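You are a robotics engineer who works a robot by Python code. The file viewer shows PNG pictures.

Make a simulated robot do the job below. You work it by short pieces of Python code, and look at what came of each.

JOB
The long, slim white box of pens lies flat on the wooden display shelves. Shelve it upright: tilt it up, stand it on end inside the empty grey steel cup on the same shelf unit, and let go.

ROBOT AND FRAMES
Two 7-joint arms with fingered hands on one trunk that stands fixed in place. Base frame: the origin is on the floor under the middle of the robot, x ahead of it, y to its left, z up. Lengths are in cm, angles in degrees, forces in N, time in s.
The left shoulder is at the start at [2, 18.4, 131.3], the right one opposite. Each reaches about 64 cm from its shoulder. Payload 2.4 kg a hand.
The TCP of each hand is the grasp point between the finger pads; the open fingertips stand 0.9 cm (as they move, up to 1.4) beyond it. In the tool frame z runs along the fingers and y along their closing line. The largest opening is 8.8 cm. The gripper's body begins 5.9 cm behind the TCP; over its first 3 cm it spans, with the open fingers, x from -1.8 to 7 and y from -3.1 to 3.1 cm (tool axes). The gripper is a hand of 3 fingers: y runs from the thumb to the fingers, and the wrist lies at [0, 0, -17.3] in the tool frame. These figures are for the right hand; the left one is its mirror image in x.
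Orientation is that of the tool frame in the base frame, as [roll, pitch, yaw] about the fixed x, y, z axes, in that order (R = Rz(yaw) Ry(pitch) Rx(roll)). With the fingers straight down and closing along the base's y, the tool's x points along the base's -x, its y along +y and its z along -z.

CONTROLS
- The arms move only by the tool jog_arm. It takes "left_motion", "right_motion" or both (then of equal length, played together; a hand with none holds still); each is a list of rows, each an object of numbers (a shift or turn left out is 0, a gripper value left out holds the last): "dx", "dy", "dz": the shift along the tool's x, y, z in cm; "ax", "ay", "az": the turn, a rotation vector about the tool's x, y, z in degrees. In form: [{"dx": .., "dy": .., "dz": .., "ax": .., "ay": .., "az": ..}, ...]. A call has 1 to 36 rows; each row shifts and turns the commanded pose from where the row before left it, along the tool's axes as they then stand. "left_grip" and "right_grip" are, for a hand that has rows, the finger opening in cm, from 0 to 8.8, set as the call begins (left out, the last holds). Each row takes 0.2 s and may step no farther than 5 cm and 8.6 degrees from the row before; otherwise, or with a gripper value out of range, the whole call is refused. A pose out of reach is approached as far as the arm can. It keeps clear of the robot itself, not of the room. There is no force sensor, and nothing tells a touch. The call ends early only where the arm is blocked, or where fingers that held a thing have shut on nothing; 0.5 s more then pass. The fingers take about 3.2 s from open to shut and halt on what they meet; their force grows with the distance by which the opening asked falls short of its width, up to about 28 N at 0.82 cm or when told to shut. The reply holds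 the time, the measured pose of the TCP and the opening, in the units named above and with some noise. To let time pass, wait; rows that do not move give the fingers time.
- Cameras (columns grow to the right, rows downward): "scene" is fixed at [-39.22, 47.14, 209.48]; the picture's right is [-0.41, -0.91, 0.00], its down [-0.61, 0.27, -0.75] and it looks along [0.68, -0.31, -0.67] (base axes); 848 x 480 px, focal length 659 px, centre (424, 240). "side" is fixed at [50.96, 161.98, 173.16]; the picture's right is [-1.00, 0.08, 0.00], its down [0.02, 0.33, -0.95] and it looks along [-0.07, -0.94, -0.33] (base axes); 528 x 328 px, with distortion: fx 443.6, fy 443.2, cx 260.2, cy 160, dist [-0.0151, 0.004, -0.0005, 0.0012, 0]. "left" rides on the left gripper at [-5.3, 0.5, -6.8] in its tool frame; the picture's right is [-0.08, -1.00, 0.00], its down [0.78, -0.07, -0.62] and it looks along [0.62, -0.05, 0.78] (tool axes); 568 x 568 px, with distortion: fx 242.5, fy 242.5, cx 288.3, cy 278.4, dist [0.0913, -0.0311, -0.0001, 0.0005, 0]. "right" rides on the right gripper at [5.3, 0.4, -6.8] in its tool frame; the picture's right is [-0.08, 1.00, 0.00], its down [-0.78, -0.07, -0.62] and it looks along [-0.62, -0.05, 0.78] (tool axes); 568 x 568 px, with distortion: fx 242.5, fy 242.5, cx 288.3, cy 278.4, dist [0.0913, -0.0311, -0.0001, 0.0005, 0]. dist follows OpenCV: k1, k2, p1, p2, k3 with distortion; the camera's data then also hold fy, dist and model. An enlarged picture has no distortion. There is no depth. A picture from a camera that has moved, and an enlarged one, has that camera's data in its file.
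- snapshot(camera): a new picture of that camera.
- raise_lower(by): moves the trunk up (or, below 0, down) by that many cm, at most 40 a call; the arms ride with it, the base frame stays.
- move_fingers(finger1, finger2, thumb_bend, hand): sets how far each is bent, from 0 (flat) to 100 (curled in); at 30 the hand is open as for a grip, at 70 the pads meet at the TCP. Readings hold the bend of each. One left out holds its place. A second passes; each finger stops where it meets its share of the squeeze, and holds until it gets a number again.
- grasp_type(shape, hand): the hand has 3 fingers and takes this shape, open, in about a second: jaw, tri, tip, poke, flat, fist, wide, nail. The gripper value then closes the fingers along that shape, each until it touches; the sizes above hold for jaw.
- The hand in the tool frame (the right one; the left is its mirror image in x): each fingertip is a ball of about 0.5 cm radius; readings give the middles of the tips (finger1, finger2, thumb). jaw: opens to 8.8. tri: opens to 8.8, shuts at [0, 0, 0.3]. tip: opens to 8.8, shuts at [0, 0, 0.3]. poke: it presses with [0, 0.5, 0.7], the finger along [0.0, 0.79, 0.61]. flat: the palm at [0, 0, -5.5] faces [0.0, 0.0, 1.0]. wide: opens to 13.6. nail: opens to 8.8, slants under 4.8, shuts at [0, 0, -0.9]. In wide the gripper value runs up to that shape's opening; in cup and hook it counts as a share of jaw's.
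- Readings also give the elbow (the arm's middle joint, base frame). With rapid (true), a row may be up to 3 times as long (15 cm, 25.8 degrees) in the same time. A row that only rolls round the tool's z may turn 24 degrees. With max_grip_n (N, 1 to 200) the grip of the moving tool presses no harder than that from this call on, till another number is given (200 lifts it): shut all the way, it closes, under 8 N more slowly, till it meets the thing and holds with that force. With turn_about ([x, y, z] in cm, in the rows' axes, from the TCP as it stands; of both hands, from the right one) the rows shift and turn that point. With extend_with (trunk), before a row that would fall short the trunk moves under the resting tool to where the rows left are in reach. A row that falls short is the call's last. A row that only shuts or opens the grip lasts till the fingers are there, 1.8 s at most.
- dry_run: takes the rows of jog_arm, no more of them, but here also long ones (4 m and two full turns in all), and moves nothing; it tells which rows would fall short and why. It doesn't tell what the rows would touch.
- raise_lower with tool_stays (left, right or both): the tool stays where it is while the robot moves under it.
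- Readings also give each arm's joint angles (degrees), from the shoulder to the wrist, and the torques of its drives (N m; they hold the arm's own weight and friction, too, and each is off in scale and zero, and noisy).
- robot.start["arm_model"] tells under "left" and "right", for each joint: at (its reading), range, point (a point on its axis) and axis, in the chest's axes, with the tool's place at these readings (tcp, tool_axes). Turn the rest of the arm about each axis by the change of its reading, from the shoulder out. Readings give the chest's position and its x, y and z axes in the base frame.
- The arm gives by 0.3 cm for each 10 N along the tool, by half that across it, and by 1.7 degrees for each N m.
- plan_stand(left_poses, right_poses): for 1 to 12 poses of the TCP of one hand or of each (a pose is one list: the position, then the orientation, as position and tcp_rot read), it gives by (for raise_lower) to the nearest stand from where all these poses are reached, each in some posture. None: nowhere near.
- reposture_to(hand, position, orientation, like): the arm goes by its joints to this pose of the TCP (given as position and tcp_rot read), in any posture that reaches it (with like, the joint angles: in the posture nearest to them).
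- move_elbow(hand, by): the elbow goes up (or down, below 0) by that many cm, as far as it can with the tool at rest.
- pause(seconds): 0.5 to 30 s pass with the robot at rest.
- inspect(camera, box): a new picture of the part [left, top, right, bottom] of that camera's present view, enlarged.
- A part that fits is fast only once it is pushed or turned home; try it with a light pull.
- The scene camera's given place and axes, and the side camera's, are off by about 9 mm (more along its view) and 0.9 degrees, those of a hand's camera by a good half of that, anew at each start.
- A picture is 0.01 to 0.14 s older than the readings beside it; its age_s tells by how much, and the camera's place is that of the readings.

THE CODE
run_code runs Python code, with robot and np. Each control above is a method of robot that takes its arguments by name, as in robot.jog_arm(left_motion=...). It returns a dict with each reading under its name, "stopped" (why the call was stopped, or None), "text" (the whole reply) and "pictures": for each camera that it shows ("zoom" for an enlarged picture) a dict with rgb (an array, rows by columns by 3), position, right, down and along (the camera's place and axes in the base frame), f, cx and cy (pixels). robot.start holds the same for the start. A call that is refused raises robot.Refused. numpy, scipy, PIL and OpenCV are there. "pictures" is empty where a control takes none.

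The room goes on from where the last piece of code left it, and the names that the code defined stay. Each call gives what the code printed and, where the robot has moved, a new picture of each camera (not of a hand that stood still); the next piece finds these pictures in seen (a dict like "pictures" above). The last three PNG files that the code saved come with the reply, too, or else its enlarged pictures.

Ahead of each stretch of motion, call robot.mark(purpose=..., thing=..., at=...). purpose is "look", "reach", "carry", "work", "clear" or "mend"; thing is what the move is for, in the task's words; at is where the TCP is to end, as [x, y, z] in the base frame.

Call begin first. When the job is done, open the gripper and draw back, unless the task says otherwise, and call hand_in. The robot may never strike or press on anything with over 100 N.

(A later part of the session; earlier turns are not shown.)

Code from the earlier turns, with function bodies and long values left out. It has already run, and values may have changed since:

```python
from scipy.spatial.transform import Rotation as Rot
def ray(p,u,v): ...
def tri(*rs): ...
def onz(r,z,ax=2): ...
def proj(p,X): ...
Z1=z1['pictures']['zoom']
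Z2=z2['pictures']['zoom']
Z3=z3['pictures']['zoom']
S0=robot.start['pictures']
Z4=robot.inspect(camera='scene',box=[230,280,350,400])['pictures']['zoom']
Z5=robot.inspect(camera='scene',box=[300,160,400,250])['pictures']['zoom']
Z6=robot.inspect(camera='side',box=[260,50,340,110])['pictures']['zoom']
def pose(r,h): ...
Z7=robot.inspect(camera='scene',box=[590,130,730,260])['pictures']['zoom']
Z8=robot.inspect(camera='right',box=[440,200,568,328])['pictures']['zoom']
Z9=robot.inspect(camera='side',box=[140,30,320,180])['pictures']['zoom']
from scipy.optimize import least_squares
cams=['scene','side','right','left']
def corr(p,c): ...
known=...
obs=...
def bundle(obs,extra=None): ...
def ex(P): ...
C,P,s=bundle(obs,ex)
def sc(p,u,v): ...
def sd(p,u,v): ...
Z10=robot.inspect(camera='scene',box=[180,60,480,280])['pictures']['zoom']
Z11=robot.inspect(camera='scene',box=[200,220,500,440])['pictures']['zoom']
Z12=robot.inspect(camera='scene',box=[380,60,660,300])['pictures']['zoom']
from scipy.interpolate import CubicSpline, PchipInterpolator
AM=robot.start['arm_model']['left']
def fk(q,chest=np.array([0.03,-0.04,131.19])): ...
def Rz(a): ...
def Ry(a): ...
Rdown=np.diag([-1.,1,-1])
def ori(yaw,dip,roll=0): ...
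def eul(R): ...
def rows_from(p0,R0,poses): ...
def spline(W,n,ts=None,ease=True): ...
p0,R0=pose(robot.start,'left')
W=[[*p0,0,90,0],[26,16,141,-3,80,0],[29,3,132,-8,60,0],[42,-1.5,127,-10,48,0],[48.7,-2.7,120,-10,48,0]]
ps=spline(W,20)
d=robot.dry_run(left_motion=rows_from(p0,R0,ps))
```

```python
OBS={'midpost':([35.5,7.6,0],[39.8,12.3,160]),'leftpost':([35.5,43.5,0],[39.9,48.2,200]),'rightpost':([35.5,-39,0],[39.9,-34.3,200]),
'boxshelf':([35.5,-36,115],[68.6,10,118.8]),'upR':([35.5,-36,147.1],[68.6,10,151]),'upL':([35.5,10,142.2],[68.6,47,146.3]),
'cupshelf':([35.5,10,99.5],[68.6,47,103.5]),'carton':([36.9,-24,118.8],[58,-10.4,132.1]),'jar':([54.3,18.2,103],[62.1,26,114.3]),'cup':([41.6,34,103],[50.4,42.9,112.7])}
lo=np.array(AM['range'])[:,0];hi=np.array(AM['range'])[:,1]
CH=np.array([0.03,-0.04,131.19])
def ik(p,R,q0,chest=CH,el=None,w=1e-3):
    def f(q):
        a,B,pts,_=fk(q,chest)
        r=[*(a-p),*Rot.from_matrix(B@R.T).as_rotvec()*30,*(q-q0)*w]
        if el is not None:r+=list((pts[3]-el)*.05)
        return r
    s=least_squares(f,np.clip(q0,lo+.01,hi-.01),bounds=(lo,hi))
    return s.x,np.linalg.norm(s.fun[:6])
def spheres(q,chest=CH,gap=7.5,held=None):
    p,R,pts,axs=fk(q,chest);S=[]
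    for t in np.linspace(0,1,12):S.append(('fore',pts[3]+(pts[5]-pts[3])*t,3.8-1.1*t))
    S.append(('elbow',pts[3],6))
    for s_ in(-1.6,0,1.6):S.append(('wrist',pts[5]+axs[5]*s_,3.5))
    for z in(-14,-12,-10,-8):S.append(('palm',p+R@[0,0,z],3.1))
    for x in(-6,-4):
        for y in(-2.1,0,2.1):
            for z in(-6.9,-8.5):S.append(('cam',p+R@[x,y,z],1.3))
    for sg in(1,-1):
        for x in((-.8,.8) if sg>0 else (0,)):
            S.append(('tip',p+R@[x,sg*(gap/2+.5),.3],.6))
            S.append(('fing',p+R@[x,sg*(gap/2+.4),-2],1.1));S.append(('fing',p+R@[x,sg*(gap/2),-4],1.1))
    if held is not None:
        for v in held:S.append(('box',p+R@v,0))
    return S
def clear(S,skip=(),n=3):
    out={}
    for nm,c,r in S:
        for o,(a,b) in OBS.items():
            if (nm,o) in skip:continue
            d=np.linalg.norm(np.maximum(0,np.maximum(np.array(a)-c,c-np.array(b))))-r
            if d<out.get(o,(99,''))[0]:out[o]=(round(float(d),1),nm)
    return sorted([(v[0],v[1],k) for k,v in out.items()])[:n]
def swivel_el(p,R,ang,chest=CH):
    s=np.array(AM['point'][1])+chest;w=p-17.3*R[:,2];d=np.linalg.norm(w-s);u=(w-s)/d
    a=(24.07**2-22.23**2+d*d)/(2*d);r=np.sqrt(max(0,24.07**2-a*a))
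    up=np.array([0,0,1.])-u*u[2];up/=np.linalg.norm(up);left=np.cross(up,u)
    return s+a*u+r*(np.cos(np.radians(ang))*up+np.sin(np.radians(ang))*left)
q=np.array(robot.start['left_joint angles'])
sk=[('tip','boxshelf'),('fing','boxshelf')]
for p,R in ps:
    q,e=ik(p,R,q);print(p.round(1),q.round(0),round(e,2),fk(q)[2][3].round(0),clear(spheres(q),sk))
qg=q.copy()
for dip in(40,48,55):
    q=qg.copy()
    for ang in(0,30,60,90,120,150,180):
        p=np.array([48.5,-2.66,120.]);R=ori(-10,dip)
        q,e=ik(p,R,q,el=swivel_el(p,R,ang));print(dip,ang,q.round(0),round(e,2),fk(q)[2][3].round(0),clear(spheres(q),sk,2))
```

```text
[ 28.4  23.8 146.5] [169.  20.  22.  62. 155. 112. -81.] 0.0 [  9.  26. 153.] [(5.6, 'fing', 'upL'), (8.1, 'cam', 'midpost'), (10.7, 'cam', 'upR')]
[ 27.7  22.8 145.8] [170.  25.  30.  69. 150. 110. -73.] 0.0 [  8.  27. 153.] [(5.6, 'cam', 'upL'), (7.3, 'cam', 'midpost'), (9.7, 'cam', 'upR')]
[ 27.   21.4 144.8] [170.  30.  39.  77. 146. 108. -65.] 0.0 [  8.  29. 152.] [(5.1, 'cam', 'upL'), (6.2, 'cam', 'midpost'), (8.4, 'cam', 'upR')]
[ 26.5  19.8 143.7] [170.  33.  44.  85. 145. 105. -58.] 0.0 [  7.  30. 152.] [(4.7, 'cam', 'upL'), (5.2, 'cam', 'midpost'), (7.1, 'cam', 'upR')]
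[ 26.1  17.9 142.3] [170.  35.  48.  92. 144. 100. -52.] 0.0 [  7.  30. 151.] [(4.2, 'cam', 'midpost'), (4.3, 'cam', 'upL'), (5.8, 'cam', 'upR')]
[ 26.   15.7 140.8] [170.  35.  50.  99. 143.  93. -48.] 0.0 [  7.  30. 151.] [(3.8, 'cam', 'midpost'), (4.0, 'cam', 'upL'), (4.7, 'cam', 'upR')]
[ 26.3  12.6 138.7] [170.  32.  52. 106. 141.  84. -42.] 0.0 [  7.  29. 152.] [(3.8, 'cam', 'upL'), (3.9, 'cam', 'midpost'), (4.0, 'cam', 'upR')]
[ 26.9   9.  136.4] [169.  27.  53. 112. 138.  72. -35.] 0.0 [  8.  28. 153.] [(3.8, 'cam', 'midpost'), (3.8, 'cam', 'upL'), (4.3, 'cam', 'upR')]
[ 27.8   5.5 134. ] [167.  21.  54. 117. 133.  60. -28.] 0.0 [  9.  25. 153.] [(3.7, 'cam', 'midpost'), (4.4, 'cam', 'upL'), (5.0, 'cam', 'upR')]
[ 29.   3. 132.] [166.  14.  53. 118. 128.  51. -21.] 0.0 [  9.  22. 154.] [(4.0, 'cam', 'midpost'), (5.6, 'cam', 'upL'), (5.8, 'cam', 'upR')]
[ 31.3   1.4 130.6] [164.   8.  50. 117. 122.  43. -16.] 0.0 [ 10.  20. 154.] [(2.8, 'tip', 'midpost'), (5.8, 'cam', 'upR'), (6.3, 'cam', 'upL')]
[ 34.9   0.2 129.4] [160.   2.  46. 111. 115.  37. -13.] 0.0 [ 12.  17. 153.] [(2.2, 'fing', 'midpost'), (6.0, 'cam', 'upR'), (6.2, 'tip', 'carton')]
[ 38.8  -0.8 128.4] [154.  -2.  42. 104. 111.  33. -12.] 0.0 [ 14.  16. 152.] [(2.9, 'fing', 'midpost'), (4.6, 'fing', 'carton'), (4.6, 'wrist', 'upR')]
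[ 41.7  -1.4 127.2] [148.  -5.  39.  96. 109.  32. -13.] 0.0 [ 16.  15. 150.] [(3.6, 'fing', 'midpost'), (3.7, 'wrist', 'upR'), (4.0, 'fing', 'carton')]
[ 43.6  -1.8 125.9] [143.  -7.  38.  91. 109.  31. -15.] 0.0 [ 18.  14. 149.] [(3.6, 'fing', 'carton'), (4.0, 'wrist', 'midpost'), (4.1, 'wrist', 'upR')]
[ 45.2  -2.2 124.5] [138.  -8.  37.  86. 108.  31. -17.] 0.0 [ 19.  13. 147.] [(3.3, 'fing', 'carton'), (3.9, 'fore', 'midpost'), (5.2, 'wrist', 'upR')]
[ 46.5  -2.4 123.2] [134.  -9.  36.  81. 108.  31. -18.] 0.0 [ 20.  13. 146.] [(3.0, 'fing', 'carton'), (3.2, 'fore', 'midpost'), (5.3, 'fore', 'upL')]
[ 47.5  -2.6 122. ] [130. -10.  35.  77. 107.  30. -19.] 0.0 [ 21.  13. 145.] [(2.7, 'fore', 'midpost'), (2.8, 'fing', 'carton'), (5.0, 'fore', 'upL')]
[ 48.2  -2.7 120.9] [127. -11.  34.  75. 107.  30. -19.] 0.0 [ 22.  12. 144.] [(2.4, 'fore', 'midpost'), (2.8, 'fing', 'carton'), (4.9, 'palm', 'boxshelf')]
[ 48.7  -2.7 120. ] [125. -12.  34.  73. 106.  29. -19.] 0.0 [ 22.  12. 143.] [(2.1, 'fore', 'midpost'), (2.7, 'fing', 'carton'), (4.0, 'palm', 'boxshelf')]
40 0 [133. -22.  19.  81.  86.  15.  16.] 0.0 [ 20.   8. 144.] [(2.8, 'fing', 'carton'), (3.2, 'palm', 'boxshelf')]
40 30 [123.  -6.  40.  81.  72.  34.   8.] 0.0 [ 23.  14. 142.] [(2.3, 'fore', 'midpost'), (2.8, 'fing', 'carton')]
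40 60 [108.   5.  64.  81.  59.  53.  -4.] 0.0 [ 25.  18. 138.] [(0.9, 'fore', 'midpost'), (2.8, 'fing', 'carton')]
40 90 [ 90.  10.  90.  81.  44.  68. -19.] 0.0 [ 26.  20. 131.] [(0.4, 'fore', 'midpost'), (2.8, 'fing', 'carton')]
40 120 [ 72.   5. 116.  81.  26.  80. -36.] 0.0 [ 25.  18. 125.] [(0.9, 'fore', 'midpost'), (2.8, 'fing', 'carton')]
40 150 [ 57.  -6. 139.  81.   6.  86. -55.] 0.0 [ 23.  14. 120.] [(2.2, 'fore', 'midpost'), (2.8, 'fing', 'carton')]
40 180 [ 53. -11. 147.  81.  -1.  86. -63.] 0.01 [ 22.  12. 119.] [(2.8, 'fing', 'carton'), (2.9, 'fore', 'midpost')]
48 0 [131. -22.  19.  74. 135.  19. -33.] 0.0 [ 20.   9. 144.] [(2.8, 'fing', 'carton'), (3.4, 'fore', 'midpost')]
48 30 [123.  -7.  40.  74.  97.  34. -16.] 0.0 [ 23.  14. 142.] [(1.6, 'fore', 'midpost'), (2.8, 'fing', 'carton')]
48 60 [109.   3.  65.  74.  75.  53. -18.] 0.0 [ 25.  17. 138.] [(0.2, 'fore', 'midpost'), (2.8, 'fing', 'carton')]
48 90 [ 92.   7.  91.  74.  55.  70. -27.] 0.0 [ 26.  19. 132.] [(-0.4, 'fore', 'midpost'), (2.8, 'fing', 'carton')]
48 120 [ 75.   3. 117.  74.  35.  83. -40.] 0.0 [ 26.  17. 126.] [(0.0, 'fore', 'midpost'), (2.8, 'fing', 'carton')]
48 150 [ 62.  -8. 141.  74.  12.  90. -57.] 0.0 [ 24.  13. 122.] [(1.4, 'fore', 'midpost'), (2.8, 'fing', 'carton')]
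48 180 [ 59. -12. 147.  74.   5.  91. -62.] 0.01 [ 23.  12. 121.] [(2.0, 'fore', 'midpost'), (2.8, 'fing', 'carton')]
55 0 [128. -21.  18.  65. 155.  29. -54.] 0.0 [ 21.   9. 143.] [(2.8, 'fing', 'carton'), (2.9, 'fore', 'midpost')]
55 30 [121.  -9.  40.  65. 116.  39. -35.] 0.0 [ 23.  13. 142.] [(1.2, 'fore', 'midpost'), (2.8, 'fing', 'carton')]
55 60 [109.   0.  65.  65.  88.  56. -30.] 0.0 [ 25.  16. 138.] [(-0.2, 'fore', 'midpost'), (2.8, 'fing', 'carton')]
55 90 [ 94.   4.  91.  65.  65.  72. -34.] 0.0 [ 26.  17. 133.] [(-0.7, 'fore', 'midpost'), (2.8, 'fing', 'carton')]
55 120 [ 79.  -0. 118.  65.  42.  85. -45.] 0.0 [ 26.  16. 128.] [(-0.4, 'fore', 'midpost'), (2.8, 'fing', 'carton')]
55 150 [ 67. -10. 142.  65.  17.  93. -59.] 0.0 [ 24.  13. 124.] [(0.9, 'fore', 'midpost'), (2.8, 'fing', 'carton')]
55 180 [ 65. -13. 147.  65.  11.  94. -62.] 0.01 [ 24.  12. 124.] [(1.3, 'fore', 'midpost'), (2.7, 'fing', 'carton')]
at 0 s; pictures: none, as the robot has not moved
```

```python
DIP=46
W1=[[*p0,0,90,0],[27.3,14.5,140,-3,76,0],[29,2.5,131.5,-8,58,0],[41,-1.35,126.3,-10,DIP,0]]
ps1=spline(W1,16)
pg=np.array([48.1,-2.6,120.85]);Rg=ori(-10,DIP)
q=np.array(robot.start['left_joint angles'])
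for p,R in ps1+[((pg+ps1[-1][0])/2,Rg),(pg,Rg)]:
    q,e=ik(p,R,q);print(p.round(1),q.round(0),round(e,2),fk(q)[2][3].round(0),clear(spheres(q),sk))
qg=q.copy()
Bc=np.array([44.3,-1.92,120.02]);RB=Rz(-10)
held=[Rg.T@(Bc+RB@[l,w,h]-pg) for l in np.linspace(0,16.7,7) for w in(-2.23,2.23) for h in(-1.23,1.23)]
for sg in(1,-1):
    W2=[[*pg,-10,DIP,0],[44,-2,124,-10,DIP,0],[33,-0.5,127,-10,DIP,sg*15],[25,4,128,-10,42,sg*80],[24,18,128,0,38,sg*140],[30,31,128,15,32,sg*175],[42,37,127.5,20,32,sg*180]]
    ps2=spline(W2,24);q=qg.copy();print(sg)
    for p,R in ps2+[(np.array([45.5,38.2,116.5]),ori(20,44,180))]:
        q,e=ik(p,R,q);print(p.round(1),q.round(0),round(e,2),fk(q)[2][3].round(0),clear(spheres(q,gap=4.4,held=held),sk,2))
    print(robot.dry_run(left_motion=rows_from(p0,R0,ps1[1::2]+[(pg,Rg)]+ps2+[(np.array([45.5,38.2,116.5]),ori(20,44,180))]))['text'])
```

```text
'), (4.6, 'tip', 'carton'), (7.0, 'wrist', 'upR')]
[ 39.1  -1.3 126.7] [155.  -9.  36. 105. 107.  25.  -4.] 0.0 [ 14.  13. 152.] [(3.4, 'fing', 'midpost'), (4.2, 'fing', 'carton'), (6.0, 'wrist', 'upR')]
[ 41.   -1.4 126.3] [152. -10.  34. 101. 106.  24.  -5.] 0.0 [ 15.  13. 151.] [(3.4, 'fing', 'midpost'), (4.1, 'fing', 'carton'), (5.4, 'wrist', 'upR')]
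[ 44.6  -2.  123.6] [142. -13.  31.  91. 105.  23.  -7.] 0.0 [ 18.  12. 148.] [(3.5, 'fing', 'carton'), (4.2, 'wrist', 'midpost'), (6.6, 'wrist', 'upR')]
[ 48.1  -2.6 120.8] [130. -14.  30.  77. 105.  25. -13.] 0.0 [ 21.  11. 144.] [(2.9, 'fing', 'carton'), (2.9, 'fore', 'midpost'), (4.7, 'palm', 'boxshelf')]
1
[ 47.9  -2.6 121.3] [131. -13.  31.  78. 106.  25. -13.] 0.0 [ 21.  12. 145.] [(0.4, 'box', 'boxshelf'), (3.0, 'fore', 'midpost')]
[ 47.5  -2.5 121.8] [133. -13.  31.  80. 106.  25. -13.] 0.0 [ 20.  12. 145.] [(1.0, 'box', 'boxshelf'), (3.2, 'fore', 'midpost')]
[ 46.7  -2.4 122.5] [135. -13.  31.  83. 106.  25. -12.] 0.0 [ 20.  12. 146.] [(1.6, 'box', 'boxshelf'), (3.6, 'fore', 'midpost')]
[ 45.6  -2.2 123.1] [139. -13.  31.  87. 105.  24.  -9.] 0.0 [ 19.  12. 147.] [(2.3, 'box', 'boxshelf'), (3.8, 'box', 'carton')]
[ 44.2  -2.  123.9] [143. -12.  32.  92. 105.  24.  -7.] 0.0 [ 18.  12. 148.] [(3.0, 'box', 'boxshelf'), (4.0, 'box', 'carton')]
[ 42.2  -1.8 124.7] [148. -12.  32.  98. 104.  22.  -3.] 0.0 [ 16.  12. 150.] [(3.8, 'box', 'boxshelf'), (4.1, 'box', 'carton')]
[ 39.   -1.4 125.7] [156. -12.  34. 107. 102.  21.  -0.] 0.0 [ 13.  12. 151.] [(3.9, 'box', 'carton'), (4.7, 'box', 'boxshelf')]
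[ 35.4  -1.  126.5] [164. -11.  38. 117. 100.  21.   0.] 0.0 [ 10.  12. 153.] [(3.5, 'box', 'carton'), (4.7, 'fing', 'midpost')]
[ 32.3  -0.3 127.1] [170.  -8.  42. 124.  98.  22.  -2.] 0.0 [  8.  13. 154.] [(3.1, 'box', 'carton'), (5.2, 'tip', 'midpost')]
[ 29.2   0.7 127.5] [170.   0.  49. 132.  91.  32. -11.] 0.0 [  8.  17. 154.] [(2.2, 'box', 'carton'), (5.1, 'box', 'boxshelf')]
[ 26.5   2.1 127.9] [170.   8.  56. 141.  87.  41. -29.] 0.0 [  8.  20. 155.] [(3.8, 'box', 'boxshelf'), (3.9, 'box', 'carton')]
[ 25.   4. 128.] [170.  13.  58. 144.  88.  45. -53.] 1.09 [  7.  22. 154.] [(4.7, 'box', 'boxshelf'), (5.3, 'box', 'carton')]
[ 24.5   7.3 128. ] [170.  20.  56. 144.  92.  49. -81.] 3.29 [  7.  24. 154.] [(4.6, 'box', 'boxshelf'), (6.4, 'box', 'midpost')]
[ 24.2  12.1 128. ] [ 170.   33.   52.  144.   94.   56. -113.] 5.54 [  7.  30. 152.] [(4.2, 'box', 'boxshelf'), (4.2, 'box', 'midpost')]
[ 24.  17. 128.] [ 170.   53.   49.  144.   93.   67. -144.] 6.86 [  6.  36. 147.] [(2.8, 'box', 'midpost'), (4.0, 'box', 'boxshelf')]
[ 24.4  21.1 128. ] [ 170.   73.   48.  144.   87.   78. -170.] 6.93 [  5.  41. 140.] [(4.9, 'box', 'midpost'), (7.2, 'box', 'boxshelf')]
[ 26.1  25.3 128. ] [ 170.   70.   37.  144.   73.   76. -172.] 6.47 [  6.  40. 140.] [(7.6, 'box', 'midpost'), (7.8, 'box', 'upL')]
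[ 28.2  28.8 128. ] [ 170.   68.   25.  144.   57.   73. -172.] 5.85 [  6.  40. 141.] [(7.6, 'box', 'cup'), (9.7, 'box', 'upL')]
[ 30.3  31.3 128. ] [ 170.   69.   18.  144.   48.   73. -172.] 5.1 [  6.  40. 140.] [(5.1, 'box', 'cup'), (10.6, 'palm', 'upL')]
[ 32.6  33.2 127.9] [ 170.   67.   13.  141.   44.   70. -172.] 4.8 [  6.  40. 140.] [(3.3, 'box', 'cup'), (9.7, 'box', 'leftpost')]
[ 35.1  34.7 127.8] [ 170.   60.    6.  131.   44.   56. -172.] 4.01 [  7.  39. 143.] [(1.5, 'box', 'cup'), (7.1, 'box', 'leftpost')]
[ 37.6  35.8 127.7] [ 170.   21.  -22.  126.    5.   21. -111.] 0.0 [  8.  28. 152.] [(2.6, 'box', 'cup'), (4.3, 'box', 'leftpost')]
[ 39.9  36.6 127.6] [ 165.   21.  -20.  119.    6.   18. -110.] 0.0 [ 10.  28. 152.] [(2.3, 'box', 'cup'), (3.7, 'tip', 'leftpost')]
[ 42.   37.  127.5] [ 160.   21.  -19.  112.    7.   16. -110.] 0.0 [ 12.  28. 151.] [(2.2, 'box', 'cup'), (3.5, 'tip', 'leftpost')]
[ 45.5  38.2 116.5] [ 135.   25.  -12.   93.    8.    9. -109.] 0.0 [ 19.  29. 144.] [(0.0, 'box', 'cup'), (0.2, 'box', 'cupshelf')]
left hand would fall short: row 21, 22, 23, 24, 25, 26, 27, 28, 29, 30, 31, 32 (row 21: joint 4 at its end (1 is at the shoulder); short by 1.2 cm and 10.0 degrees; another posture of the arm reaches the last pose; with extend_with the robot looks for a place from which the rows are in reach)
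left fingertips at the last pose, as now bent (base frame): [[46.9, 33.4, 115.6], [48.0, 33.7, 116.8], [44.0, 42.8, 116.2]]
-1
[ 47.9  -2.6 121.3] [131. -13.  31.  78. 106.  25. -13.] 0.0 [ 21.  12. 145.] [(0.4, 'box', 'boxshelf'), (3.0, 'fore', 'midpost')]
[ 47.5  -2.5 121.8] [133. -13.  31.  80. 106.  25. -13.] 0.0 [ 20.  12. 145.] [(1.0, 'box', 'boxshelf'), (3.2, 'fore', 'midpost')]
[ 46.7  -2.4 122.5] [135. -13.  31.  83. 106.  25. -12.] 0.0 [ 20.  12. 146.] [(1.6, 'box', 'boxshelf'), (3.6, 'fore', 'midpost')]
[ 45.6  -2.2 123.1] [139. -13.  31.  87. 105.  24.  -9.] 0.0 [ 19.  12. 147.] [(2.3, 'box', 'boxshelf'), (3.8, 'box', 'carton')]
[ 44.2  -2.  123.9] [143. -12.  32.  92. 105.  24.  -7.] 0.0 [ 18.  12. 148.] [(3.0, 'box', 'boxshelf'), (4.0, 'box', 'carton')]
[ 42.2  -1.8 124.7] [148. -13.  32.  98. 104.  22.  -2.] 0.0 [ 16.  12. 150.] [(3.8, 'box', 'boxshelf'), (4.3, 'box', 'carton')]
[ 39.   -1.4 125.7] [157. -13.  33. 107. 104.  20.   7.] 0.0 [ 13.  11. 151.] [(4.7, 'box', 'boxshelf'), (4.8, 'cam', 'midpost')]
[ 35.4  -1.  126.5] [167. -14.  36. 117. 105.  17.  17.] 0.0 [  9.  11. 153.] [(4.1, 'cam', 'midpost'), (5.3, 'box', 'boxshelf')]
[ 32.3  -0.3 127.1] [170.  -8.  42. 124.  98.  22.  32.] 0.0 [  8.  13. 154.] [(4.1, 'cam', 'midpost'), (5.6, 'box', 'boxshelf')]
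[ 29.2   0.7 127.5] [170.   1.  49. 132.  91.  32.  57.] 0.0 [  8.  17. 154.] [(2.2, 'box', 'midpost'), (5.1, 'box', 'boxshelf')]
[ 26.5   2.1 127.9] [170.   8.  56. 141.  87.  41.  86.] 0.0 [  8.  20. 155.] [(0.0, 'box', 'midpost'), (3.6, 'box', 'boxshelf')]
[ 25.   4. 128.] [170.  13.  58. 144.  88.  45. 107.] 1.1 [  7.  22. 154.] [(0.0, 'box', 'midpost'), (2.6, 'box', 'boxshelf')]
[ 24.5   7.3 128. ] [170.  20.  56. 144.  92.  49. 119.] 3.3 [  7.  24. 154.] [(0.5, 'box', 'midpost'), (4.2, 'box', 'boxshelf')]
[ 24.2  12.1 128. ] [170.  33.  52. 144.  94.  56. 127.] 5.55 [  7.  30. 152.] [(3.8, 'box', 'midpost'), (7.2, 'box', 'boxshelf')]
[ 24.  17. 128.] [170.  53.  49. 144.  93.  67. 129.] 6.86 [  6.  36. 147.] [(5.5, 'box', 'midpost'), (7.8, 'box', 'upL')]
[ 24.4  21.1 128. ] [170.  73.  48. 144.  87.  78. 130.] 6.93 [  5.  41. 140.] [(7.3, 'box', 'upL'), (8.1, 'box', 'midpost')]
[ 26.1  25.3 128. ] [170.  89.  45. 144.  75.  85. 134.] 5.67 [  4.  42. 133.] [(8.1, 'box', 'upL'), (10.8, 'box', 'cup')]
[ 28.2  28.8 128. ] [170.  98.  42. 144.  64.  87. 138.] 3.6 [  4.  42. 129.] [(8.8, 'box', 'cup'), (9.2, 'box', 'leftpost')]
[ 30.3  31.3 128. ] [170. 102.  39. 144.  56.  87. 142.] 1.31 [  3.  42. 127.] [(7.1, 'box', 'cup'), (7.7, 'box', 'leftpost')]
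[ 32.6  33.2 127.9] [168. 101.  36. 141.  51.  84. 144.] 0.0 [  3.  42. 128.] [(5.2, 'box', 'cup'), (6.4, 'box', 'leftpost')]
[ 35.1  34.7 127.8] [167.  95.  32. 133.  50.  77. 148.] 0.0 [  4.  42. 130.] [(3.3, 'box', 'cup'), (5.0, 'box', 'leftpost')]
[ 37.6  35.8 127.7] [163.  87.  30. 126.  50.  68. 153.] 0.0 [  5.  42. 133.] [(2.6, 'box', 'cup'), (4.2, 'box', 'leftpost')]
[ 39.9  36.6 127.6] [157.  79.  30. 119.  51.  61. 157.] 0.0 [  6.  42. 136.] [(2.3, 'box', 'cup'), (3.7, 'tip', 'leftpost')]
[ 42.   37.  127.5] [152.  73.  31. 112.  52.  55. 160.] 0.0 [  8.  41. 137.] [(2.2, 'box', 'cup'), (3.5, 'tip', 'leftpost')]
[ 45.5  38.2 116.5] [126.  61.  33.  93.  58.  38. 163.] 0.0 [ 14.  39. 137.] [(0.0, 'box', 'cup'), (0.2, 'box', 'cupshelf')]
left hand would fall short: row 21, 22, 23, 24, 25, 26, 27, 28, 29, 30, 31, 32, 33, 34 (row 21: joint 4 at its end (1 is at the shoulder); short by 1.2 cm and 10.0 degrees; another posture of the arm reaches the last pose; with extend_with the robot looks for a place from which the rows are in reach)
left fingertips at the last pose, as now bent (base frame): [[46.9, 33.4, 115.7], [48.0, 33.7, 116.8], [44.1, 42.9, 116.2]]
at 0 s; pictures: scene, side
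```

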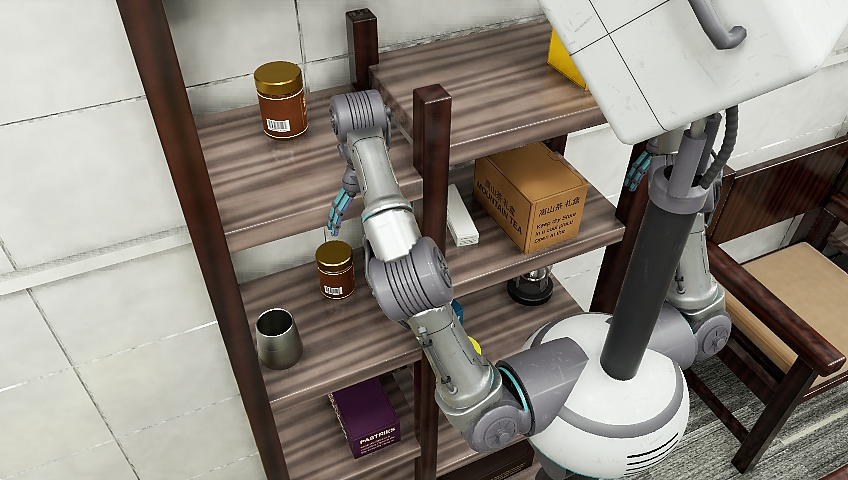

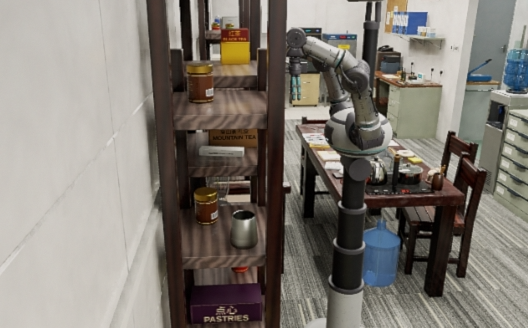

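```python
PT=np.array(AM['point']);AX=np.array(AM['axis']);AX/=np.linalg.norm(AX,axis=1)[:,None];AT=np.array(AM['at'])
def fkv(Q,chest=CH):
    n=len(Q);R=np.tile(np.eye(3),(n,1,1));t=np.zeros((n,3));pts=[];axs=[]
    for i in range(7):
        pts.append(R@PT[i]+t+chest);axs.append(R@AX[i])
        a=AX[i];K=np.array([[0,-a[2],a[1]],[a[2],0,-a[0]],[-a[1],a[0],0]]);th=np.radians(Q[:,i]-AT[i])[:,None,None]
        Ri=np.eye(3)+np.sin(th)*K+(1-np.cos(th))*(K@K)
        t=t+np.einsum('nij,nj->ni',R,PT[i]-Ri@PT[i]);R=R@Ri
    return R@np.array(AM['tcp'])+t+chest,R@np.array(AM['tool_axes']).T,np.stack(pts,1),np.stack(axs,1)
def toolsph(gap,held):
    L=[([0,0,z],3.1) for z in(-14,-11,-8)]+[([x,y,z],1.3) for x in(-6,) for y in(-2.1,2.1) for z in(-6.9,-8.5)]
    for sg in(1,-1):
        for x in((-.8,.8) if sg>0 else (0,)):L+=[([x,sg*(gap/2+.5),.5],.6),([x,sg*(gap/2+.6),-2],1.1)]
    if held is not None:L+=[(v,0) for v in held]
    return np.array([l[0] for l in L],float),np.array([l[1] for l in L])
OA=np.array([v[0] for v in OBS.values()],float);OB=np.array([v[1] for v in OBS.values()],float)
def dists(Q,TS,chest=CH):
    p,R,pts,axs=fkv(Q,chest)
    c=[p[:,None]+np.einsum('nij,kj->nki',R,TS[0])];r=[TS[1]]
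    t=np.linspace(0,1,8);c.append(pts[:,3,None]+(pts[:,5]-pts[:,3])[:,None]*t[None,:,None]);r.append(3.8-1.1*t)
    c.append(pts[:,5,None]+axs[:,5,None]*np.array([-1.6,1.6])[None,:,None]);r.append([3.5,3.5])
    c.append(pts[:,3,None]);r.append([6])
    c=np.concatenate(c,1);r=np.concatenate(r)
    dd=np.maximum(OA-c[:,:,None],c[:,:,None]-OB)
    d=np.linalg.norm(np.maximum(dd,0),axis=-1)+np.minimum(dd.max(-1),0)-r[None,:,None]
    k=len(TS[1]);selfd=(np.linalg.norm(c[:,:k]-chest,axis=-1)-14-r[:k]).min(1)
    return d.min(1),selfd,p,R,pts
from scipy.interpolate import BSpline
def basis(m,n):
    kn=np.r_[[0]*3,np.linspace(0,1,m-2),[1]*3]
    return BSpline(kn,np.eye(m),3)(np.linspace(0,1,n))
def optimise(qs,qe,pe,Re,TS,n=33,m=9,marg=4.0,init=None,chest=CH,lim=None,nfev=150):
    Bm=basis(m,n);X0=np.linspace(qs,qe,m)[1:] if init is None else init
    l2=lo+8;h2=hi-8;h2[3]=130
    h2=np.maximum(h2[None],qs[None]-np.linspace(0,40,n)[:,None])
    d0=dists(qs[None],TS,chest)[0][0];d1=dists(qe[None],TS,chest)[0][0];u=np.linspace(0,1,n)[:,None]
    M=np.minimum(marg,np.minimum(d0+u*25,d1+(1-u)*8))
    def f(x):
        Q=Bm@np.vstack([qs,x.reshape(-1,7)])
        d,sf,p,R,pts=dists(Q,TS,chest)
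        dR=(R[1:]-R[:-1]).reshape(n-1,-1)
        return np.r_[np.diff(Q,axis=0).ravel()*.04,np.diff(Q,2,axis=0).ravel()*.1,np.diff(p,axis=0).ravel()*.35,np.diff(p,2,axis=0).ravel()*.7,dR.ravel()*3,
          np.maximum(0,M-d).ravel()*2,np.maximum(0,3-sf)*2,np.maximum(0,Q-h2).ravel()*.5,np.maximum(0,l2-Q).ravel()*.5,np.maximum(0,22-Q[:,5])*.3,
          (p[-1]-pe)*20,(R[-1]-Re).ravel()*200]
    s=least_squares(f,X0.ravel(),max_nfev=nfev)
    return Bm@np.vstack([qs,s.x.reshape(-1,7)]),s
def show(Q,TS,step=2,chest=CH):
    d,sf,p,R,pts=dists(Q,TS,chest)
    for i in range(0,len(Q),step):
        print(i,p[i].round(1),R[i][:,2].round(2),Q[i].round(0),list(OBS)[d[i].argmin()],d[i].min().round(1),sf[i].round(1))
TSh=toolsph(4.4,held)
pe=np.array([42,37,127.]);Re=ori(20,33,180)
sol={}
for sg,qi in((1,[150,45,5,112,30,35,-150]),(-1,[130,75,50,112,52,60,140])):
    qe,e=ik(pe,Re,np.array(qi,float))
    Q,s=optimise(qg,qe,pe,Re,TSh);sol[sg]=Q;print(sg,s.cost);show(Q,TSh)
```

```text
1 625.4412661572343
0 [ 48.1  -2.6 120.8] [ 0.68 -0.12 -0.72] [130. -14.  30.  77. 105.  25. -13.] boxshelf -0.0 21.4
2 [ 45.9  -2.6 128.4] [ 0.77 -0.   -0.63] [129.  -1.  58.  83.  80.  58.   5.] upR 3.3 18.6
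4 [ 44.1  -3.  117.9] [ 0.55 -0.02 -0.84] [126. -11.  41.  79. 106.  41.  13.] boxshelf -2.1 19.4
6 [ 50.5   2.1 116.7] [ 0.6  -0.12 -0.79] [122. -11.  20.  70. 135.  20.   6.] boxshelf -2.7 25.3
8 [ 56.9  18.1 121.3] [ 0.72 -0.05 -0.69] [120.  11.  18.  61. 140.  18. -13.] upL 2.1 33.3
10 [ 54.3  35.6 121.8] [ 0.71  0.1  -0.7 ] [120.  36.  25.  56. 129.  26. -33.] upL 3.4 39.0
12 [ 51.7  38.3 121. ] [ 0.66  0.15 -0.74] [123.  42.  28.  62. 113.  30. -40.] leftpost 2.8 38.7
14 [ 51.8  30.2 121.1] [ 0.66  0.15 -0.74] [127.  33.  25.  76.  98.  29. -38.] upL 3.1 33.9
16 [ 49.8  24.4 120.8] [ 0.69  0.11 -0.72] [133.  26.  20.  90.  83.  26. -39.] jar 3.2 29.1
18 [ 47.7  25.5 121.7] [ 0.73  0.04 -0.68] [139.  34.  18.  99.  68.  23. -52.] jar 3.3 27.9
20 [ 46.1  28.9 123. ] [ 0.8  -0.04 -0.6 ] [145.  50.  17. 105.  57.  21. -73.] jar 4.3 28.5
22 [ 44.7  30.8 123.9] [ 0.85 -0.06 -0.53] [151.  60.  15. 108.  50.  21. -93.] jar 4.3 28.6
24 [ 43.7  30.9 124.6] [ 0.85 -0.05 -0.53] [ 156.   58.   10.  112.   48.   21. -108.] jar 4.4 27.7
26 [ 43.   31.4 125.4] [ 0.83  0.03 -0.55] [ 161.   51.    4.  113.   48.   22. -120.] upL 4.9 27.1
28 [ 42.9  32.7 126.5] [ 0.82  0.12 -0.55] [ 163.   44.   -0.  113.   46.   23. -131.] upL 4.1 27.1
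30 [ 42.9  34.4 127.3] [ 0.82  0.2  -0.54] [ 163.   38.   -4.  112.   44.   22. -142.] cup 1.8 27.7
32 [ 42.  37. 127.] [ 0.79  0.29 -0.54] [ 163.   34.  -10.  112.   40.   22. -153.] cup 1.6 28.3
-1 209.44684391393332
0 [ 48.1  -2.6 120.8] [ 0.68 -0.12 -0.72] [130. -14.  30.  77. 105.  25. -13.] boxshelf -0.0 21.4
2 [ 50.5   7.  127. ] [ 0.72  0.59 -0.37] [122. -17.  33.  62.  85.  73.  -5.] midpost 3.5 23.4
4 [ 55.2  25.1 128.2] [0.7  0.69 0.19] [103.  14.  43.  63.  20.  86.  -6.] midpost -0.6 31.2
6 [ 51.1  36.9 126.3] [0.83 0.31 0.46] [ 94.  51.  50.  77. -40.  74.   9.] cup 3.6 35.3
8 [ 45.6  36.2 125.7] [ 0.96 -0.03  0.28] [104.  76.  48.  98. -66.  49.  45.] leftpost 3.9 32.5
10 [ 41.9  28.9 126.9] [ 0.95 -0.29  0.12] [120.  86.  43. 116. -66.  26.  82.] upL 4.6 27.0
12 [ 41.1  23.3 129.3] [ 0.91 -0.41  0.09] [128.  82.  41. 123. -53.  23.  99.] upL 4.1 23.7
14 [ 44.3  22.1 130.3] [ 0.95 -0.3   0.09] [125.  70.  43. 120. -35.  35.  97.] upL 4.1 23.6
16 [ 47.6  22.7 129.7] [ 0.99 -0.09  0.06] [120.  60.  47. 115. -18.  49.  92.] upL 5.4 24.3
18 [ 48.2  23.8 129.5] [1.   0.03 0.01] [118.  58.  50. 114.  -8.  54.  96.] upL 7.5 24.4
20 [ 47.6  25.4 130.3] [ 1.    0.07 -0.03] [119.  62.  53. 116.  -2.  53. 106.] upL 7.6 24.5
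22 [ 46.9  27.3 131. ] [ 0.99  0.11 -0.07] [120.  66.  56. 117.   6.  52. 116.] upL 6.5 24.8
24 [ 46.5  29.3 130.6] [ 0.97  0.18 -0.17] [121.  68.  59. 116.  16.  55. 123.] upL 5.5 25.4
26 [ 45.9  31.2 129.5] [ 0.92  0.25 -0.29] [121.  69.  61. 115.  27.  58. 129.] upL 4.6 26.0
28 [ 44.8  33.1 128.6] [ 0.88  0.29 -0.39] [121.  72.  63. 114.  36.  60. 137.] cup 4.0 26.6
30 [ 43.4  35.1 127.9] [ 0.84  0.29 -0.46] [121.  76.  65. 113.  42.  61. 145.] cup 2.5 27.3
32 [ 42.  37. 127.] [ 0.79  0.29 -0.54] [122.  79.  67. 112.  50.  62. 152.] cup 1.6 28.3
at 0 s; pictures: none, as the robot has not moved
```

```python
OBS['midwall']=([35.5,7.6,0],[70,12.3,160])
OA=np.array([v[0] for v in OBS.values()],float);OB=np.array([v[1] for v in OBS.values()],float)
for sg in(1,-1):
    if sg>0:W2=[[*pg,-10,DIP,0],[42,-2,125,-10,DIP,0],[30,-0.5,127,-10,52,10],[24,5,128,-20,60,60],[24,18,128,-20,62,120],[32,31,128,0,48,165],[*pe,20,33,180]]
    else:W2=[[*pg,-10,DIP,0],[42,-2,127,-10,DIP,0],[29,-2,131,-10,52,-20],[23,3,131,-20,62,-110],[24,18,130,-20,62,-175],[32,31,128,0,48,-180],[*pe,20,33,-180]]
    q=qg.copy();Qi=[q]
    for p,R in spline(W2,40):q,e=ik(p,R,q);Qi.append(q)
    Qi=np.array(Qi);X=np.linalg.lstsq(basis(9,41),Qi,rcond=None)[0][1:]
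    qe,e=ik(pe,Re,Qi[-1])
    Q,s=optimise(qg,qe,pe,Re,TSh,n=41,init=X);sol[sg]=Q;print(sg,s.cost);show(Q,TSh)
    p,R,_,_=fkv(Q[2::2])
    print(robot.dry_run(left_motion=rows_from(p0,R0,ps1[1::2]+[(pg,Rg)]+list(zip(p,R))+[(np.array([45.5,38.2,116.5]),ori(20,44,180))]))['text'])
```

```text
1 10.422333380532283
0 [ 48.1  -2.6 120.8] [ 0.68 -0.12 -0.72] [130. -14.  30.  77. 105.  25. -13.] boxshelf -0.0 21.4
2 [ 45.5  -1.8 123.1] [ 0.66 -0.05 -0.75] [137. -12.  34.  84. 109.  32. -19.] boxshelf 1.4 19.2
4 [ 42.6  -1.3 125.2] [ 0.64  0.   -0.77] [144. -10.  38.  90. 113.  38. -25.] boxshelf 2.7 16.9
6 [ 39.7  -0.8 127. ] [ 0.61  0.05 -0.79] [149.  -9.  42.  95. 117.  44. -31.] boxshelf 3.7 14.8
8 [ 36.9  -0.3 128.5] [ 0.58  0.09 -0.81] [154.  -6.  46.  99. 120.  49. -39.] midpost 4.2 12.9
10 [ 34.2   0.2 129.8] [ 0.55  0.1  -0.83] [157.  -3.  50. 103. 123.  54. -48.] carton 4.0 11.4
12 [ 31.9   1.2 130.8] [ 0.5   0.1  -0.86] [159.   2.  53. 106. 126.  58. -58.] midpost 4.0 10.3
14 [ 30.    2.6 131.7] [ 0.45  0.1  -0.89] [161.   7.  55. 109. 128.  62. -69.] midpost 4.1 9.8
16 [ 28.6   4.6 132.2] [ 0.4   0.09 -0.91] [162.  13.  56. 112. 130.  66. -82.] boxshelf 4.0 9.7
18 [ 27.6   7.  132.3] [ 0.35  0.09 -0.93] [162.  19.  56. 115. 131.  69. -96.] midpost 4.1 9.9
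20 [ 27.1   9.6 131.9] [ 0.31  0.12 -0.94] [ 162.   24.   54.  118.  130.   72. -109.] boxshelf 4.0 8.9
22 [ 27.2  12.3 131.1] [ 0.28  0.19 -0.94] [ 162.   27.   52.  120.  127.   75. -120.] midpost 4.0 8.3
24 [ 27.8  15.  130.3] [ 0.28  0.28 -0.92] [ 162.   28.   48.  122.  123.   77. -129.] midpost 4.2 8.7
26 [ 29.1  17.8 129.5] [ 0.3   0.37 -0.88] [ 162.   28.   43.  123.  116.   77. -137.] midpost 4.0 10.0
28 [ 30.9  20.6 128.9] [ 0.36  0.44 -0.82] [ 162.   28.   37.  124.  108.   75. -142.] midpost 4.8 12.2
30 [ 33.2  23.3 128.4] [ 0.43  0.49 -0.76] [ 162.   27.   30.  125.   97.   70. -146.] midpost 5.1 15.0
32 [ 35.5  26.  128. ] [ 0.52  0.51 -0.69] [ 162.   27.   22.  125.   86.   63. -148.] upL 4.4 17.4
34 [ 37.6  28.7 127.7] [ 0.6   0.51 -0.62] [ 162.   27.   14.  124.   75.   56. -149.] cup 4.0 19.6
36 [ 39.5  31.5 127.5] [ 0.67  0.48 -0.57] [ 162.   27.    5.  122.   63.   47. -150.] cup 2.4 22.1
38 [ 41.   34.2 127.3] [ 0.73  0.41 -0.54] [ 162.   29.   -3.  118.   51.   36. -151.] cup 2.0 25.0
40 [ 42.  37. 127.] [ 0.79  0.29 -0.54] [ 163.   33.  -10.  112.   39.   21. -151.] cup 1.6 28.3
every row is in reach
left fingertips at the last pose, as now bent (base frame): [[46.9, 33.3, 115.7], [48.0, 33.7, 116.8], [44.1, 42.8, 116.2]]
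-1 12.612073855736442
0 [ 48.1  -2.6 120.8] [ 0.68 -0.12 -0.72] [130. -14.  30.  77. 105.  25. -13.] boxshelf -0.0 21.4
2 [ 45.2  -2.6 123. ] [ 0.65 -0.09 -0.75] [136. -11.  36.  84. 107.  32.  -5.] boxshelf 1.3 19.0
4 [ 42.2  -2.6 125. ] [ 0.63 -0.06 -0.78] [142.  -8.  42.  90. 110.  38.   3.] boxshelf 2.6 16.6
6 [ 39.2  -2.7 127. ] [ 0.6  -0.04 -0.8 ] [146.  -5.  47.  95. 112.  44.  12.] boxshelf 3.7 14.5
8 [ 36.2  -3.  128.9] [ 0.56 -0.06 -0.83] [149.  -1.  54.  98. 115.  50.  20.] carton 4.0 12.8
10 [ 33.5  -3.3 130.6] [ 0.5  -0.12 -0.86] [149.   5.  60. 101. 118.  54.  29.] midpost 4.0 11.7
12 [ 31.   -3.2 132.2] [ 0.44 -0.2  -0.88] [149.  11.  66. 104. 121.  57.  37.] midpost 4.2 11.1
14 [ 28.9  -2.5 133.4] [ 0.35 -0.31 -0.88] [146.  19.  72. 108. 124.  58.  46.] boxshelf 4.0 10.5
16 [ 27.3  -1.2 133.9] [ 0.27 -0.41 -0.87] [143.  27.  76. 113. 126.  58.  55.] midpost 4.4 9.2
18 [ 26.4   0.9 133.9] [ 0.22 -0.49 -0.84] [140.  36.  79. 117. 127.  58.  64.] midpost 4.0 8.4
20 [ 26.1   3.6 133.7] [ 0.21 -0.54 -0.81] [137.  45.  80. 122. 127.  59.  73.] midpost 4.3 8.4
22 [ 26.5   6.9 133.3] [ 0.26 -0.54 -0.8 ] [137.  54.  81. 126. 124.  61.  80.] midpost 4.5 9.5
24 [ 27.4  10.5 132.8] [ 0.34 -0.5  -0.79] [137.  62.  80. 128. 119.  64.  87.] midpost 4.0 11.3
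26 [ 28.7  14.1 132.3] [ 0.44 -0.44 -0.78] [137.  69.  79. 130. 112.  68.  94.] midpost 4.0 13.9
28 [ 30.4  17.5 131.7] [ 0.53 -0.37 -0.76] [136.  74.  78. 130. 105.  69. 100.] midpost 5.0 16.4
30 [ 32.4  20.7 131. ] [ 0.61 -0.29 -0.73] [134.  78.  77. 129.  96.  70. 107.] midpost 5.5 18.1
32 [ 34.5  23.9 130.2] [ 0.69 -0.19 -0.7 ] [131.  80.  76. 128.  87.  69. 114.] upL 6.0 20.1
34 [ 36.5  27.2 129.4] [ 0.74 -0.08 -0.67] [128.  82.  75. 125.  78.  68. 123.] upL 5.8 22.2
36 [ 38.4  30.4 128.6] [ 0.77  0.04 -0.63] [125.  82.  74. 122.  68.  66. 132.] cup 3.5 24.1
38 [ 40.2  33.7 127.8] [ 0.79  0.16 -0.59] [122.  81.  72. 117.  59.  65. 141.] cup 2.5 26.1
40 [ 42.  37. 127.] [ 0.79  0.29 -0.54] [119.  79.  70. 112.  50.  63. 152.] cup 1.6 28.3
every row is in reach
left fingertips at the last pose, as now bent (base frame): [[46.9, 33.4, 115.7], [48.0, 33.7, 116.8], [44.1, 42.9, 116.2]]
at 0 s; pictures: scene, side
```

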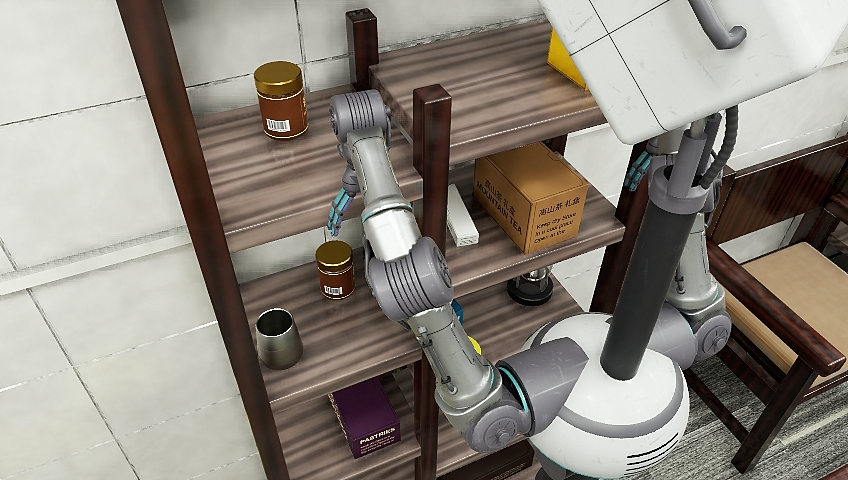

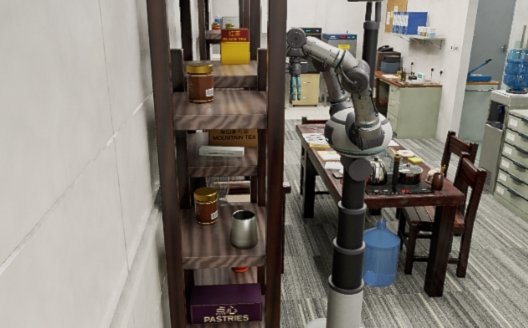

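```python
W1=[[*p0,0,90,0],[27.0,14.5,140,-3,76,0],[28.5,2.2,131.5,-8,58,0],[41,-1.35,126.3,-10,DIP,0]]
ps1=spline(W1,18)
q=np.array(robot.start['left_joint angles']);mn=99
for p,R in ps1:
    q,e=ik(p,R,q);c=clear(spheres(q,gap=7.4),sk,1);mn=min(mn,c[0][0])
print(mn)
rows=rows_from(p0,R0,ps1)
def lims(rows):return max(np.linalg.norm([r['dx'],r['dy'],r['dz']]) for r in rows),max(np.linalg.norm([r['ax'],r['ay'],r['az']]) for r in rows)
print(lims(rows));t=robot.dry_run(left_motion=rows)['text'];print(t)
if mn>2.8 and t.startswith('every'):
    robot.mark(purpose='reach',thing='white box of pens',at=[float(v) for v in pg])
    r=robot.jog_arm(left_motion=rows,left_grip=7.2);print(r['text'])
```

```text
3.0
(np.float64(3.5869899548977258), np.float64(4.197681298452399))
every row is in reach
left fingertips at the last pose, as now bent (base frame): [[42.7, 3.2, 126.6], [41.5, 3.4, 125.5], [40.4, -6.4, 126.0]]
time: 4.2
left_position: [41.03, -1.48, 126.29]
left_tcp_rot: [179.7, 43.9, 169.6]
left_finger_gap: 7.13
left_shape: jaw
left_bend: [37.0, 37.0, 39.0]
left_fingertips: [[-0.7, 4.07, 0.36], [0.83, 4.06, 0.36], [0.01, -4.12, 0.33]]
left_joint angles: [136.4, 5.8, 54.0, 100.9, 84.9, 47.5, -1.5]
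left_joint torques: [6.82, 1.84, 1.93, -1.5, -0.18, 0.03, 0.02]
left_elbow: [19.32, 18.58, 147.55]
right_position: [27.99, -29.55, 138.27]
right_tcp_rot: [179.9, 0.1, 179.9]
right_finger_gap: 8.8
right_shape: jaw
right_bend: [30.0, 30.0, 30.0]
right_fingertips: [[0.83, 4.93, 0.44], [-0.77, 4.98, 0.39], [0.07, -5.03, 0.31]]
right_joint angles: [163.8, -10.4, -42.4, 85.8, 18.5, -88.8, -130.5]
right_joint torques: [4.82, -0.56, -0.21, -1.38, -0.02, -0.03, 0.0]
right_elbow: [10.92, -15.68, 153.79]
left joints allow a turn about the tool's z of: [170.0, -180.0]
trunk travel left (down, up): [-52.6, 30.4]
chest position: [0.01, -0.07, 131.18]
chest axes: [[1.0, 0.0, -0.0001], [0.0, 1.0, 0.0], [0.0001, 0.0, 1.0]]
at 4 s; pictures: scene, left, side
```

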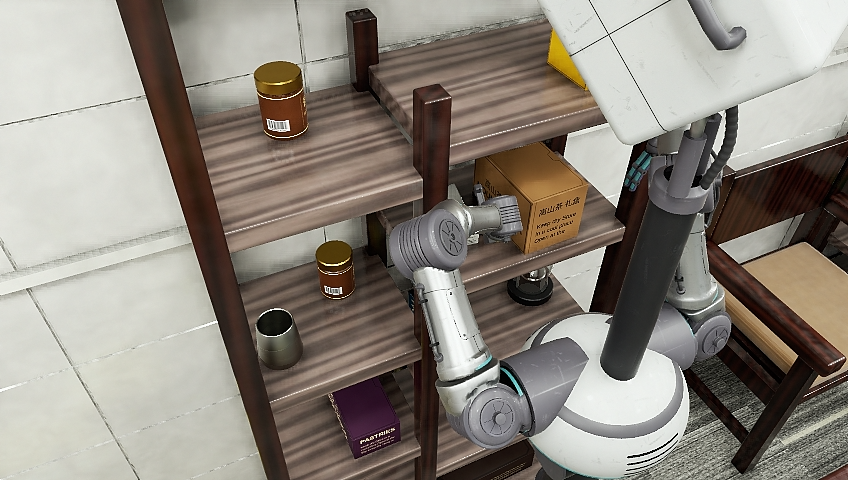

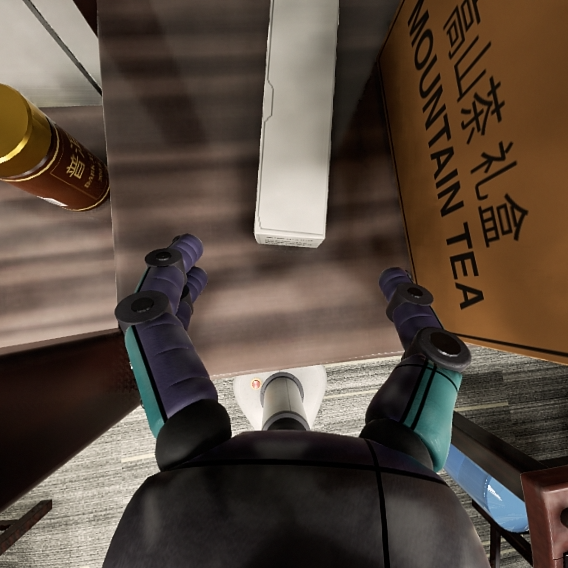

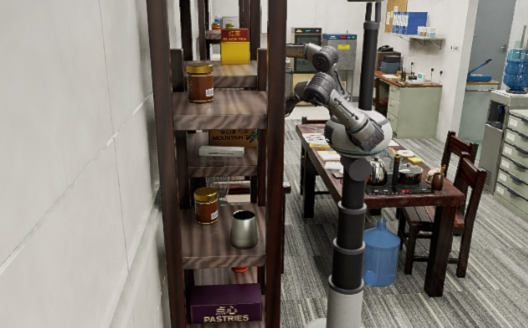

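```python
r1=r;L1=seen['left'];SC1=seen['scene']
ZA=robot.inspect(camera='left',box=[230,150,350,270])['pictures']['zoom']
ZB=robot.inspect(camera='scene',box=[380,160,540,280])['pictures']['zoom']
ZC=robot.inspect(camera='left',box=[150,150,450,450])['pictures']['zoom']
for n in('bflt','bflb','bfrt'):print(n,proj(ZA,P[n]).round(1),proj(L1,P[n]).round(1))
p1,R1=pose(r1,'left');T=np.array(r1['left_fingertips'])@R1.T+p1
print(proj(ZC,T).round(1),proj(L1,T).round(1))
q1=np.array(r1['left_joint angles']);print(fk(q1)[0],fk(q1)[2][[3,5]],proj(corr(ZB,C['scene']),fk(q1)[2][[3,5]]),ZB['f'])
del OBS['midwall']
for dip in(42,46):
  for ang in(10,20,30,40,50):
    R=ori(-10,dip);q,e=ik(pg,R,q1,el=swivel_el(pg,R,ang));print(dip,ang,swivel_el(p1,R1,ang).round(1),q.round(0),clear(spheres(q),sk,2))
```

```text
bflt [[ 76.1 350.3]] [[246.  225.1]]
bflb [[ 95.7 405.9]] [[250.2 236.9]]
bfrt [[441.3 382.3]] [[323.2 231.9]]
[[ 36.7 182.6]
 [ 53.7 250.3]
 [477.4 246.5]] [[169.9 245.8]
 [179.2 281.3]
 [400.3 279.3]]
[ 41.0815613   -1.41006551 126.2326626 ] [[ 19.67877245  18.69701144 147.54780423]
 [ 29.26822045   0.68915865 138.70965497]] [[298.16129984 343.51145858]
 [591.59379509 230.89291664]] 2637.6
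42 10 [ 15.2  13.1 150.6] [132. -16.  27.  81.  92.  22.   4.] [(2.9, 'fing', 'carton'), (3.4, 'fore', 'midpost')]
42 20 [ 16.8  15.3 149.9] [129. -10.  34.  81.  85.  28.   3.] [(2.9, 'fing', 'carton'), (2.9, 'fore', 'midpost')]
42 30 [ 18.4  17.2 148.8] [125.  -6.  41.  81.  79.  35.   1.] [(2.3, 'fore', 'midpost'), (2.9, 'fing', 'carton')]
42 40 [ 20.   19.  147.2] [120.  -1.  49.  81.  74.  41.  -1.] [(1.8, 'fore', 'midpost'), (2.9, 'fing', 'carton')]
42 50 [ 21.4  20.4 145.3] [115.   2.  57.  81.  69.  47.  -4.] [(1.3, 'fore', 'midpost'), (2.9, 'fing', 'carton')]
46 10 [ 15.2  13.1 150.6] [131. -16.  27.  77. 110.  23. -15.] [(2.9, 'fing', 'carton'), (3.1, 'fore', 'midpost')]
46 20 [ 16.8  15.3 149.9] [128. -11.  34.  77.  99.  29. -11.] [(2.6, 'fore', 'midpost'), (2.9, 'fing', 'carton')]
46 30 [ 18.4  17.2 148.8] [124.  -6.  42.  77.  91.  35. -10.] [(2.0, 'fore', 'midpost'), (2.9, 'fing', 'carton')]
46 40 [ 20.   19.  147.2] [120.  -2.  49.  77.  84.  41. -11.] [(1.4, 'fore', 'midpost'), (2.9, 'fing', 'carton')]
46 50 [ 21.4  20.4 145.3] [115.   2.  57.  77.  77.  48. -12.] [(0.9, 'fore', 'midpost'), (2.9, 'fing', 'carton')]
at 4 s; pictures: 026_zoom.png, 027_zoom.png, 028_zoom.png
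```

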